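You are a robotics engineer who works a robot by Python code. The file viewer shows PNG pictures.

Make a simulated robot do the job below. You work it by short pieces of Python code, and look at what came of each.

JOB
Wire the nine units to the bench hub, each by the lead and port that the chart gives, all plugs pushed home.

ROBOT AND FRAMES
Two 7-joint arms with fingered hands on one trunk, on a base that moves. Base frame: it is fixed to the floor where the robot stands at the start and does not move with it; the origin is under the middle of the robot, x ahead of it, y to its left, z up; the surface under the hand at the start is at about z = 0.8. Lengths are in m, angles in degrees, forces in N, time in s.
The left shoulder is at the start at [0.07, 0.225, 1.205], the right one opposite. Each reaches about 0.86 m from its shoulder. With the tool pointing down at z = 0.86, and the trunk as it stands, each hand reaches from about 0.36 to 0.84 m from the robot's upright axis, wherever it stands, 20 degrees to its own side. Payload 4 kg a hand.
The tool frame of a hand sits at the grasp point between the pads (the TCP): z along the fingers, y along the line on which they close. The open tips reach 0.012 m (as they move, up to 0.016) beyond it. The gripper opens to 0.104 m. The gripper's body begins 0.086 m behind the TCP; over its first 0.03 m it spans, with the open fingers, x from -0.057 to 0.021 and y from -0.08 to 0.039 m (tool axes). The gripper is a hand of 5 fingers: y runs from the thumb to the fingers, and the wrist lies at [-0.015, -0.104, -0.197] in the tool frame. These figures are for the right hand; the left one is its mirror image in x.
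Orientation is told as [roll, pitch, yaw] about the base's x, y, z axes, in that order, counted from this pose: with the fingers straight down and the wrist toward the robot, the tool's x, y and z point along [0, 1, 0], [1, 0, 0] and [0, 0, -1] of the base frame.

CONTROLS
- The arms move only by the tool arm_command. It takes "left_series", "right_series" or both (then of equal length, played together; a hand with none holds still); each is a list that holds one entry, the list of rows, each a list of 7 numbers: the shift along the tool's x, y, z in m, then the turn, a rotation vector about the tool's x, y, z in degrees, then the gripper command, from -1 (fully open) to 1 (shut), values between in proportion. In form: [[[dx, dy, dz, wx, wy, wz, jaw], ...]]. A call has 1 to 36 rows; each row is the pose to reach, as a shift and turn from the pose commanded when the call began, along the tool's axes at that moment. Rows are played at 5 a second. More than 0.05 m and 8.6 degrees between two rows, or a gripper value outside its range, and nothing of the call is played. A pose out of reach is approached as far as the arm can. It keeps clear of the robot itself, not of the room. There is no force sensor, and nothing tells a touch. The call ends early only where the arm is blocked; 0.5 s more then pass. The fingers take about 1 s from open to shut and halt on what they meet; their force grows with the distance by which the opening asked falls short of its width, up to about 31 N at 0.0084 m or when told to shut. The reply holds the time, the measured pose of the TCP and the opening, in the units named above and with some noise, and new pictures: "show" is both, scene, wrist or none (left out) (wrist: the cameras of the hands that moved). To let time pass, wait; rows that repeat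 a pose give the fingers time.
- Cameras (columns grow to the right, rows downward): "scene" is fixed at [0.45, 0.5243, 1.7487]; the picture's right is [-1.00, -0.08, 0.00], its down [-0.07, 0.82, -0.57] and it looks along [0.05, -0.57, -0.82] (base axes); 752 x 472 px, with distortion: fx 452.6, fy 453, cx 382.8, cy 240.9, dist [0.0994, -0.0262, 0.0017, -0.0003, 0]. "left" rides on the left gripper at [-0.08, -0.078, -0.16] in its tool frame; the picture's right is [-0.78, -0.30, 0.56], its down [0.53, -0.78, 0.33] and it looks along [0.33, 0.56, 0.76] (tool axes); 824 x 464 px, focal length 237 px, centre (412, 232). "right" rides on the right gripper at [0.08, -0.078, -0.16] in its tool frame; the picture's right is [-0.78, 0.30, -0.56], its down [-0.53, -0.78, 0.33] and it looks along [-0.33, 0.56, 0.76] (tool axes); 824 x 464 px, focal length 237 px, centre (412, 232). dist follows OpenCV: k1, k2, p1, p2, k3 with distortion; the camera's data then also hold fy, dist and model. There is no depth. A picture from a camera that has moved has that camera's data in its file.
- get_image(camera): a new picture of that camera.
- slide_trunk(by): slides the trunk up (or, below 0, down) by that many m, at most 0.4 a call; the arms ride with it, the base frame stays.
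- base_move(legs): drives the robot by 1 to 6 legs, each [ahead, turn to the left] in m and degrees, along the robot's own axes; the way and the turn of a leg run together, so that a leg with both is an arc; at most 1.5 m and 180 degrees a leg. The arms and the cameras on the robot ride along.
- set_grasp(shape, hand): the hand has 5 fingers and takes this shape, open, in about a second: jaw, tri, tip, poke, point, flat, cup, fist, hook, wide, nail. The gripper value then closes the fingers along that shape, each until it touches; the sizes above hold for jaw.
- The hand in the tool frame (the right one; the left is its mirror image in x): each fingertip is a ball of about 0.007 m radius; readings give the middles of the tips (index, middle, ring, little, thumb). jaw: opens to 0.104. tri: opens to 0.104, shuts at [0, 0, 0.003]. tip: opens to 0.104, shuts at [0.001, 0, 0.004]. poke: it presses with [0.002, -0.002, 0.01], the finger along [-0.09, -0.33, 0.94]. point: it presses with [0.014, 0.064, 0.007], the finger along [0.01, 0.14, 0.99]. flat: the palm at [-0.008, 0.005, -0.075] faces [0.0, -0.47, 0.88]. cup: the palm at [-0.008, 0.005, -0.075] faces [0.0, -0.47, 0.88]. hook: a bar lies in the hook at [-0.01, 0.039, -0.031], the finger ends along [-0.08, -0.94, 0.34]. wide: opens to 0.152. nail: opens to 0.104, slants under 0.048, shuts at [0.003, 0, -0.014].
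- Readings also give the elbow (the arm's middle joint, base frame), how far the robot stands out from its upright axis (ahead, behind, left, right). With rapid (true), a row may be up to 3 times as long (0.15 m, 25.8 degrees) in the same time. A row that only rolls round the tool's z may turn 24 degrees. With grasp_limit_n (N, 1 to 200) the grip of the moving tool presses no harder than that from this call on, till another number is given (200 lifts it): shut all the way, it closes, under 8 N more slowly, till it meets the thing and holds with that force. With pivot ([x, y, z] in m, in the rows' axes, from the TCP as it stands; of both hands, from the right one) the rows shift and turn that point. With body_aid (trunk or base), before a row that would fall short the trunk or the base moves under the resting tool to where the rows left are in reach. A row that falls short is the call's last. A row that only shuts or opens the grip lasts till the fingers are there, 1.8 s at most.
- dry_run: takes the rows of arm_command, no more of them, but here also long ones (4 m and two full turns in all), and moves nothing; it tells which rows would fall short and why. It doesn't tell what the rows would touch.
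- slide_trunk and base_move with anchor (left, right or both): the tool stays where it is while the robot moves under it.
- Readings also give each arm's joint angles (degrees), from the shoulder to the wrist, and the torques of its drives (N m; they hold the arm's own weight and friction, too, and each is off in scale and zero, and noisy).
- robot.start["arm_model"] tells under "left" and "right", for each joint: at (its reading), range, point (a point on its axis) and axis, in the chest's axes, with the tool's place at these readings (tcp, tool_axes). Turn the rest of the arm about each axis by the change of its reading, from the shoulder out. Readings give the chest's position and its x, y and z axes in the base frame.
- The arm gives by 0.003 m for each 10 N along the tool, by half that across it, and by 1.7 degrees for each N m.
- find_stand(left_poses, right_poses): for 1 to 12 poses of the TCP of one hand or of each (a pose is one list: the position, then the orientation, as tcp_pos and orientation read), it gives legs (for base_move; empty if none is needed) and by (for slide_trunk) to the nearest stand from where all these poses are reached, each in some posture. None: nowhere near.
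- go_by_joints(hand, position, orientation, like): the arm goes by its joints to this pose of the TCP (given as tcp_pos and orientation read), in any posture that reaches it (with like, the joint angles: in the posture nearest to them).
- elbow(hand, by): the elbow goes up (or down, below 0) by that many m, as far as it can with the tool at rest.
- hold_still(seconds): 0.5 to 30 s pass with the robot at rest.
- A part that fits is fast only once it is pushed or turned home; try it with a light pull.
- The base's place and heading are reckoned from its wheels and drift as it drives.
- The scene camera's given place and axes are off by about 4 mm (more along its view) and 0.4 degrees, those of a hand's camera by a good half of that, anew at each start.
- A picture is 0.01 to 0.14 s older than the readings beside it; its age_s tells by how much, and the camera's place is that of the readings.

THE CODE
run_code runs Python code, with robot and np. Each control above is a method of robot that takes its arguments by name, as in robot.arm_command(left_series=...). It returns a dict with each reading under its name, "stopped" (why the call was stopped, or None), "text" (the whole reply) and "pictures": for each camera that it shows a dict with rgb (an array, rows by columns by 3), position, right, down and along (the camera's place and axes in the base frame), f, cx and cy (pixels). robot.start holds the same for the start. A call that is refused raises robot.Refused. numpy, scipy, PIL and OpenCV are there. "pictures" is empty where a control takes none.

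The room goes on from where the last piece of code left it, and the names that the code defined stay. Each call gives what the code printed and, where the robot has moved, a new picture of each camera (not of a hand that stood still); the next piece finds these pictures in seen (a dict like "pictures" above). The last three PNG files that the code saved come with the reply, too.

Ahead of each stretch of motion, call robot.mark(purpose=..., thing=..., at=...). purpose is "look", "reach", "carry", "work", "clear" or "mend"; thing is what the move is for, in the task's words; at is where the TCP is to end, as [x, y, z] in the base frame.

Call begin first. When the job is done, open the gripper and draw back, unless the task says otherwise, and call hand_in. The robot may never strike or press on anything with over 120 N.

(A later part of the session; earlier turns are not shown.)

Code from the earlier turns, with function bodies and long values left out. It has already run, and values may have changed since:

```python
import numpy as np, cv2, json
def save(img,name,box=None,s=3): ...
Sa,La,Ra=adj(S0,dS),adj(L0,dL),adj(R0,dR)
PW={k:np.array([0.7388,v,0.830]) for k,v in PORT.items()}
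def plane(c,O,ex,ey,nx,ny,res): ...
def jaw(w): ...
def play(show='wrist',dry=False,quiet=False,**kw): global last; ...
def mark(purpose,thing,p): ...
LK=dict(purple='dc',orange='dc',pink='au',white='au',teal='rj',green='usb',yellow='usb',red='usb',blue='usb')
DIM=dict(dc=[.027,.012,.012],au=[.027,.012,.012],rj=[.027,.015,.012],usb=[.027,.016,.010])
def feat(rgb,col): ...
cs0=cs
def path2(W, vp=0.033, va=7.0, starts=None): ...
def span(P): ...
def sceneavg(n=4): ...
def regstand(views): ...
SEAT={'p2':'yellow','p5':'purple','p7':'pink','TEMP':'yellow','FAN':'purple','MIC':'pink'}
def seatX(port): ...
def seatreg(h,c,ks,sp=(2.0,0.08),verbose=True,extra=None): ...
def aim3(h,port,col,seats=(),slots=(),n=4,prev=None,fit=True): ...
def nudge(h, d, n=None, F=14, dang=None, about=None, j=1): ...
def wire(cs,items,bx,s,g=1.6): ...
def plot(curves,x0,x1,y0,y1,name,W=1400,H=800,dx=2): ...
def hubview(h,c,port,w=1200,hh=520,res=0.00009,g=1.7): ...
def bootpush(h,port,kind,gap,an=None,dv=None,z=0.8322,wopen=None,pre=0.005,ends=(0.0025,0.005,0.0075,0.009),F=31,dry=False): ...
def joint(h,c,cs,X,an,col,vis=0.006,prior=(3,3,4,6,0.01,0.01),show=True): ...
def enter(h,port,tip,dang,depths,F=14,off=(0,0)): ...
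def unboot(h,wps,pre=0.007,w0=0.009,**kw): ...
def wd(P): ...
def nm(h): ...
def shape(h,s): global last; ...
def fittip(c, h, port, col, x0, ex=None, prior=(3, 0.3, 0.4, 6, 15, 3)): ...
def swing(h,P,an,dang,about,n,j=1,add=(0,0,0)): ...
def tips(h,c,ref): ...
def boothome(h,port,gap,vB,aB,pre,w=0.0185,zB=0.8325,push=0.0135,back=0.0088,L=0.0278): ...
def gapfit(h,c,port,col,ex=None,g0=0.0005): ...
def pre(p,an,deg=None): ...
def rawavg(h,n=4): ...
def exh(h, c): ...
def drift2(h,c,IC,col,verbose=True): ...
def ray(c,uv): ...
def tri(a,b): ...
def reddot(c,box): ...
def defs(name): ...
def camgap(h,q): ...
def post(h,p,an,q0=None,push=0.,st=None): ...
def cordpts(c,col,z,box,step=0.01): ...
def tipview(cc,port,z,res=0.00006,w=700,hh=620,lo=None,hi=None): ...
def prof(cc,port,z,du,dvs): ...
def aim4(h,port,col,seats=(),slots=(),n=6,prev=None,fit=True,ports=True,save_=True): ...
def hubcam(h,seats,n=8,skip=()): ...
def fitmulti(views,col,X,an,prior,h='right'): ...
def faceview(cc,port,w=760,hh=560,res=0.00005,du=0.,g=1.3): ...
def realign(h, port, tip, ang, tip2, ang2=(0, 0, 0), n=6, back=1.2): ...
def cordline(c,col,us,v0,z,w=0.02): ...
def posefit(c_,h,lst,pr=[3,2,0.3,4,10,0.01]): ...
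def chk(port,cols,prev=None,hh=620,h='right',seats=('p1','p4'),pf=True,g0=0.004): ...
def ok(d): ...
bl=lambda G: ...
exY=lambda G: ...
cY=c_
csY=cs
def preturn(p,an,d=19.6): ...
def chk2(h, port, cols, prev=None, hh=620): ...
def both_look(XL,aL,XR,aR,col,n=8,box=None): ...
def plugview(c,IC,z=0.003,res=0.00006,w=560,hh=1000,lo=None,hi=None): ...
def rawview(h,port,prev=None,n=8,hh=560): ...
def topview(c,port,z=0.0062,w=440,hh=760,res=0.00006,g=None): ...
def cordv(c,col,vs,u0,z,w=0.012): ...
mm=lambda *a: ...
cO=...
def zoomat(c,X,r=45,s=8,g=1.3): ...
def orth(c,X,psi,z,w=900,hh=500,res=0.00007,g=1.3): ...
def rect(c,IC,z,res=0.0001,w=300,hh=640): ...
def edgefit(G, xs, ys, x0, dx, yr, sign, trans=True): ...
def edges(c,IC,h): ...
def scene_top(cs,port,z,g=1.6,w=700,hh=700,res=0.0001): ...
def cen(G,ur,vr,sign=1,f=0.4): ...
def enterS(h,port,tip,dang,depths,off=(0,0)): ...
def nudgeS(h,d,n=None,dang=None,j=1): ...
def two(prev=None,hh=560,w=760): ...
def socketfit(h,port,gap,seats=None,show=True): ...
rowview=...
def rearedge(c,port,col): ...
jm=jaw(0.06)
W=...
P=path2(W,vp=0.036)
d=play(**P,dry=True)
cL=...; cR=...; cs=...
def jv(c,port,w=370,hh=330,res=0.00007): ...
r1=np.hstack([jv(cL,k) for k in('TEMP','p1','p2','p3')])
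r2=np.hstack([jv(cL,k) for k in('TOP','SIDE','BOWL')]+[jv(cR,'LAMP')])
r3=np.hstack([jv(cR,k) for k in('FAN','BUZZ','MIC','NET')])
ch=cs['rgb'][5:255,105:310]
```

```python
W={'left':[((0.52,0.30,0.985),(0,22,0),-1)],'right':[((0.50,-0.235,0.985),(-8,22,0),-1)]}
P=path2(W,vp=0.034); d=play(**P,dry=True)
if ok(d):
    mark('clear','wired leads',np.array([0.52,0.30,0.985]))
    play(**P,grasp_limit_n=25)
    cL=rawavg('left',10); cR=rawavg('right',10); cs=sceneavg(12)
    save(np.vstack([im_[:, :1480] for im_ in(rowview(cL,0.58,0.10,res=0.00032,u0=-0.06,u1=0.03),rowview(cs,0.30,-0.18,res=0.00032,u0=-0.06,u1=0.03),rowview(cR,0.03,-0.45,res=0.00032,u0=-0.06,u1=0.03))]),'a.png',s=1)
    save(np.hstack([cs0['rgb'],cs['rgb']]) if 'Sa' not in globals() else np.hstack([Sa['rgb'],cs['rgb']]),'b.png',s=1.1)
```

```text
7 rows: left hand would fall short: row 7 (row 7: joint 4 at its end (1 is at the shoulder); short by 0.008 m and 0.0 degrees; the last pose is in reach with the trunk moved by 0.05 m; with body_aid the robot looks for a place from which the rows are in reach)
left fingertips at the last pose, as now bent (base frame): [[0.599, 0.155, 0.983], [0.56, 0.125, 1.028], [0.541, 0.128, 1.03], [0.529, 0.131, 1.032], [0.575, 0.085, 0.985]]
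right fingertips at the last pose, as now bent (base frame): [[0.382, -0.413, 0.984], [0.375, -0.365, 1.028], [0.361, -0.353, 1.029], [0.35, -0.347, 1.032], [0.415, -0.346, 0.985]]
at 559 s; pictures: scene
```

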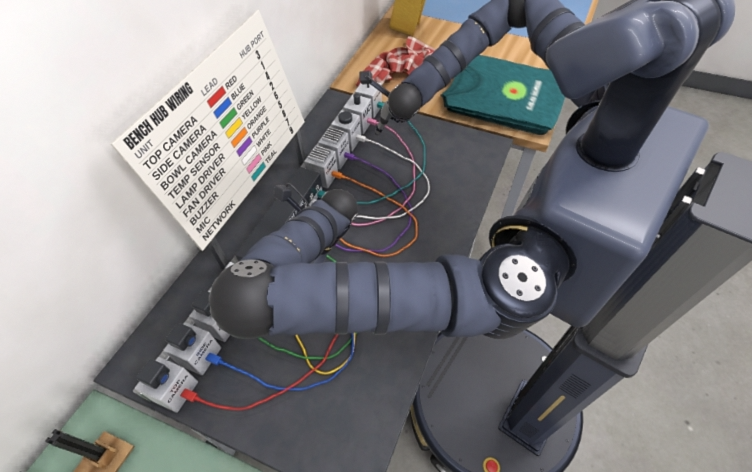

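```python
W={'left':[((0.57,0.30,0.975),(8,18,0),-1)],'right':[((0.53,-0.235,0.975),(-8,22,0),-1)]}
P=path2(W,vp=0.03); d=play(**P,dry=True)
if ok(d):
    mark('clear','wired leads',np.array([0.57,0.30,0.975]))
    play(**P,grasp_limit_n=25)
    cL=rawavg('left',10); cR=rawavg('right',10); cs=sceneavg(12)
    save(np.vstack([im_[:, :1480] for im_ in(rowview(cL,0.58,0.10,res=0.00032,u0=-0.06,u1=0.03),rowview(cs,0.30,-0.18,res=0.00032,u0=-0.06,u1=0.03),rowview(cR,0.03,-0.45,res=0.00032,u0=-0.06,u1=0.03))]),'a.png',s=1)
    save(np.hstack([Sa['rgb'],cs['rgb']]),'b.png',s=1.1)
```

```text
6 rows: every row is in reach
left fingertips at the last pose, as now bent (base frame): [[0.641, 0.141, 0.973], [0.61, 0.105, 1.02], [0.591, 0.105, 1.023], [0.579, 0.106, 1.026], [0.627, 0.067, 0.975]]
right fingertips at the last pose, as now bent (base frame): [[0.41, -0.423, 0.974], [0.404, -0.374, 1.018], [0.39, -0.363, 1.019], [0.378, -0.357, 1.022], [0.443, -0.356, 0.975]]
left t 560.4 stop None pos [0.5671 0.3004 0.9771] ang [ 8.  17.8  0. ] err mm [ 0.1  0.8 -0.6] deg [-0.   0.2 -0. ] open 0.0977
   q [109.3, 44.6, -121.4, 130.6, -97.6, 108.0, 18.2] tq [13.71, -0.94, 7.18, 1.61, -0.27, 1.02, -0.09] idx [ 0.2 57.8  1.7] thumb [  0.6 -58.8   2. ] chest z 1.2049
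right t 560.4 stop None pos [ 0.5241 -0.2338  0.9765] ang [-7.9 22.2  0.2] err mm [-2.7  0.7 -1. ] deg [ 0.2 -0.2  0.1] open 0.0983
   q [103.9, 42.9, -116.2, 128.5, -116.9, 105.3, -1.6] tq [12.58, -1.84, 8.65, 0.23, -0.49, 0.51, -0.07] idx [-0.1 56.4  3.2] thumb [  0.4 -59.6   1. ] chest z 1.2049
at 562 s; pictures: scene, right, left, a.png, b.png
```

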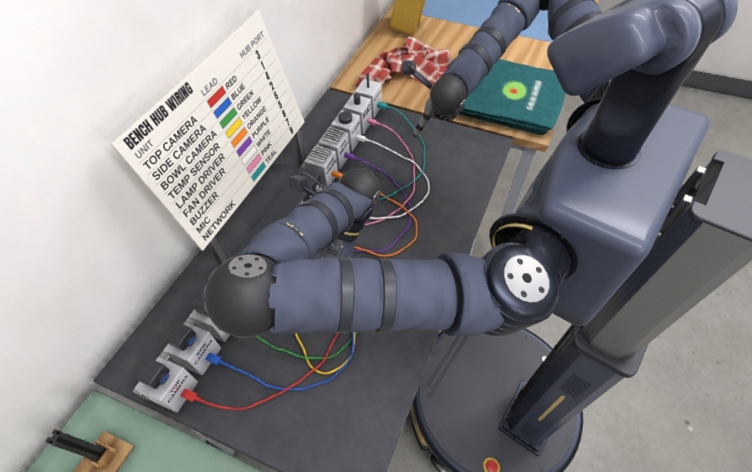

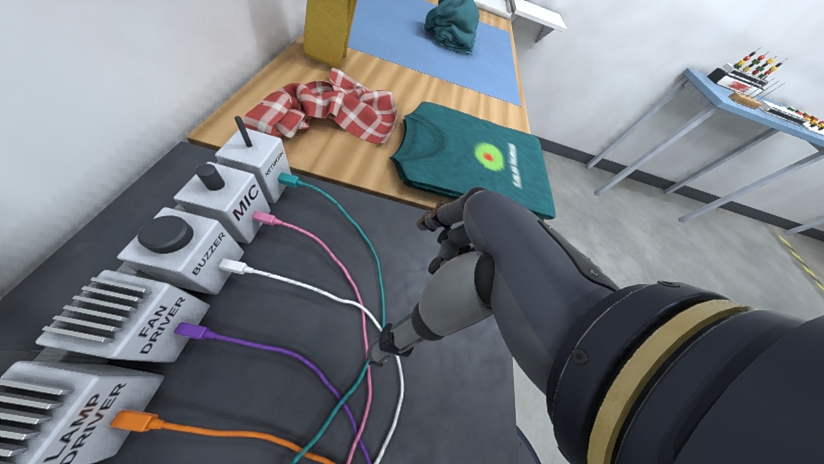

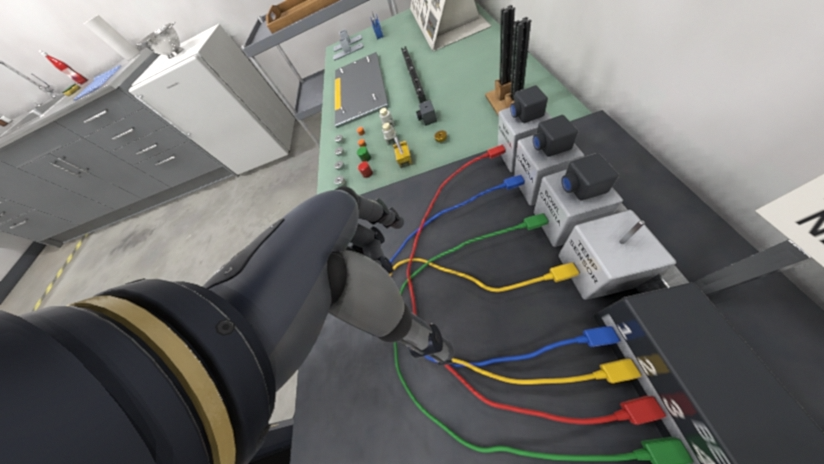

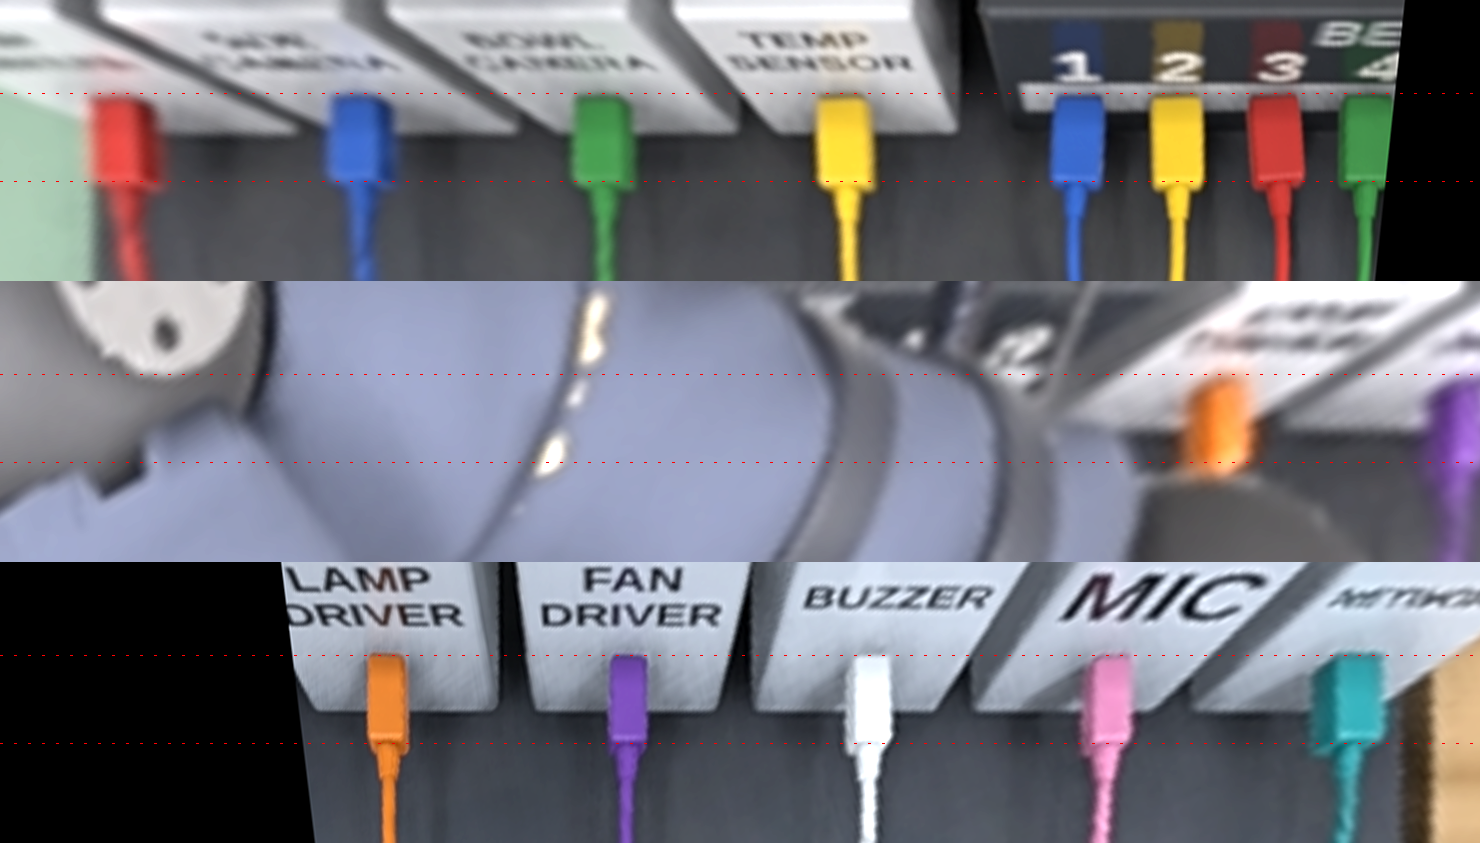

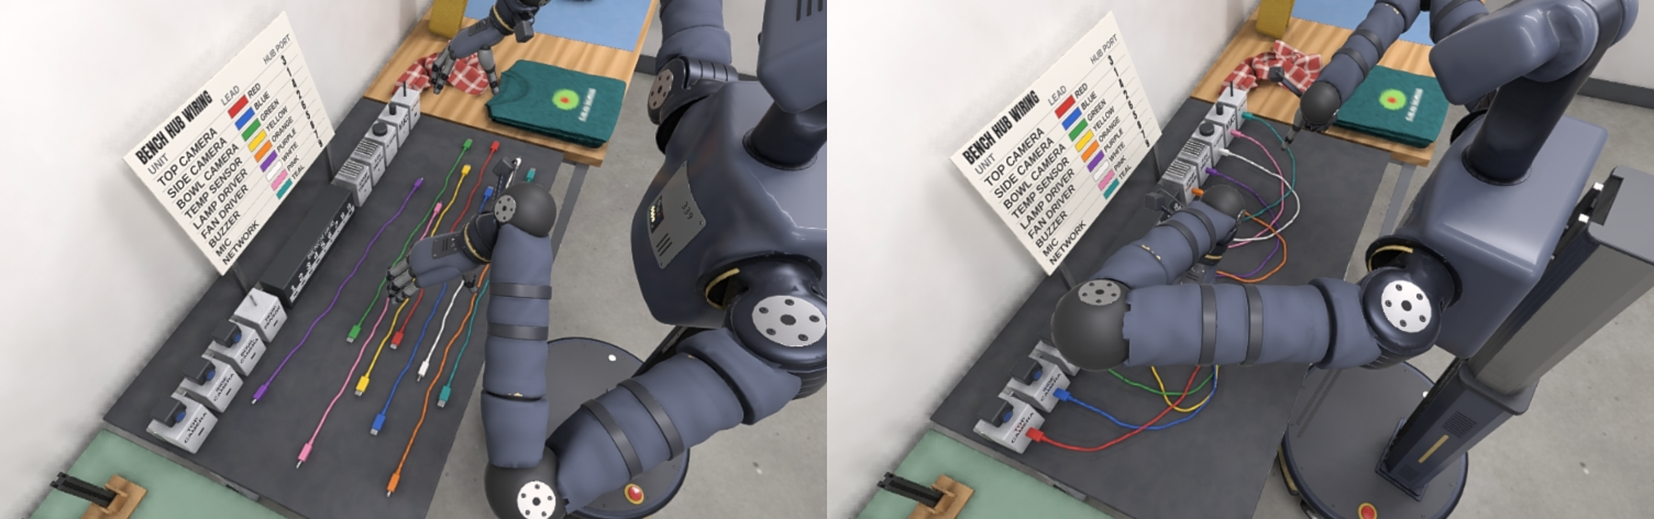

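Request:
hand_in()

```text
Handed in.
```

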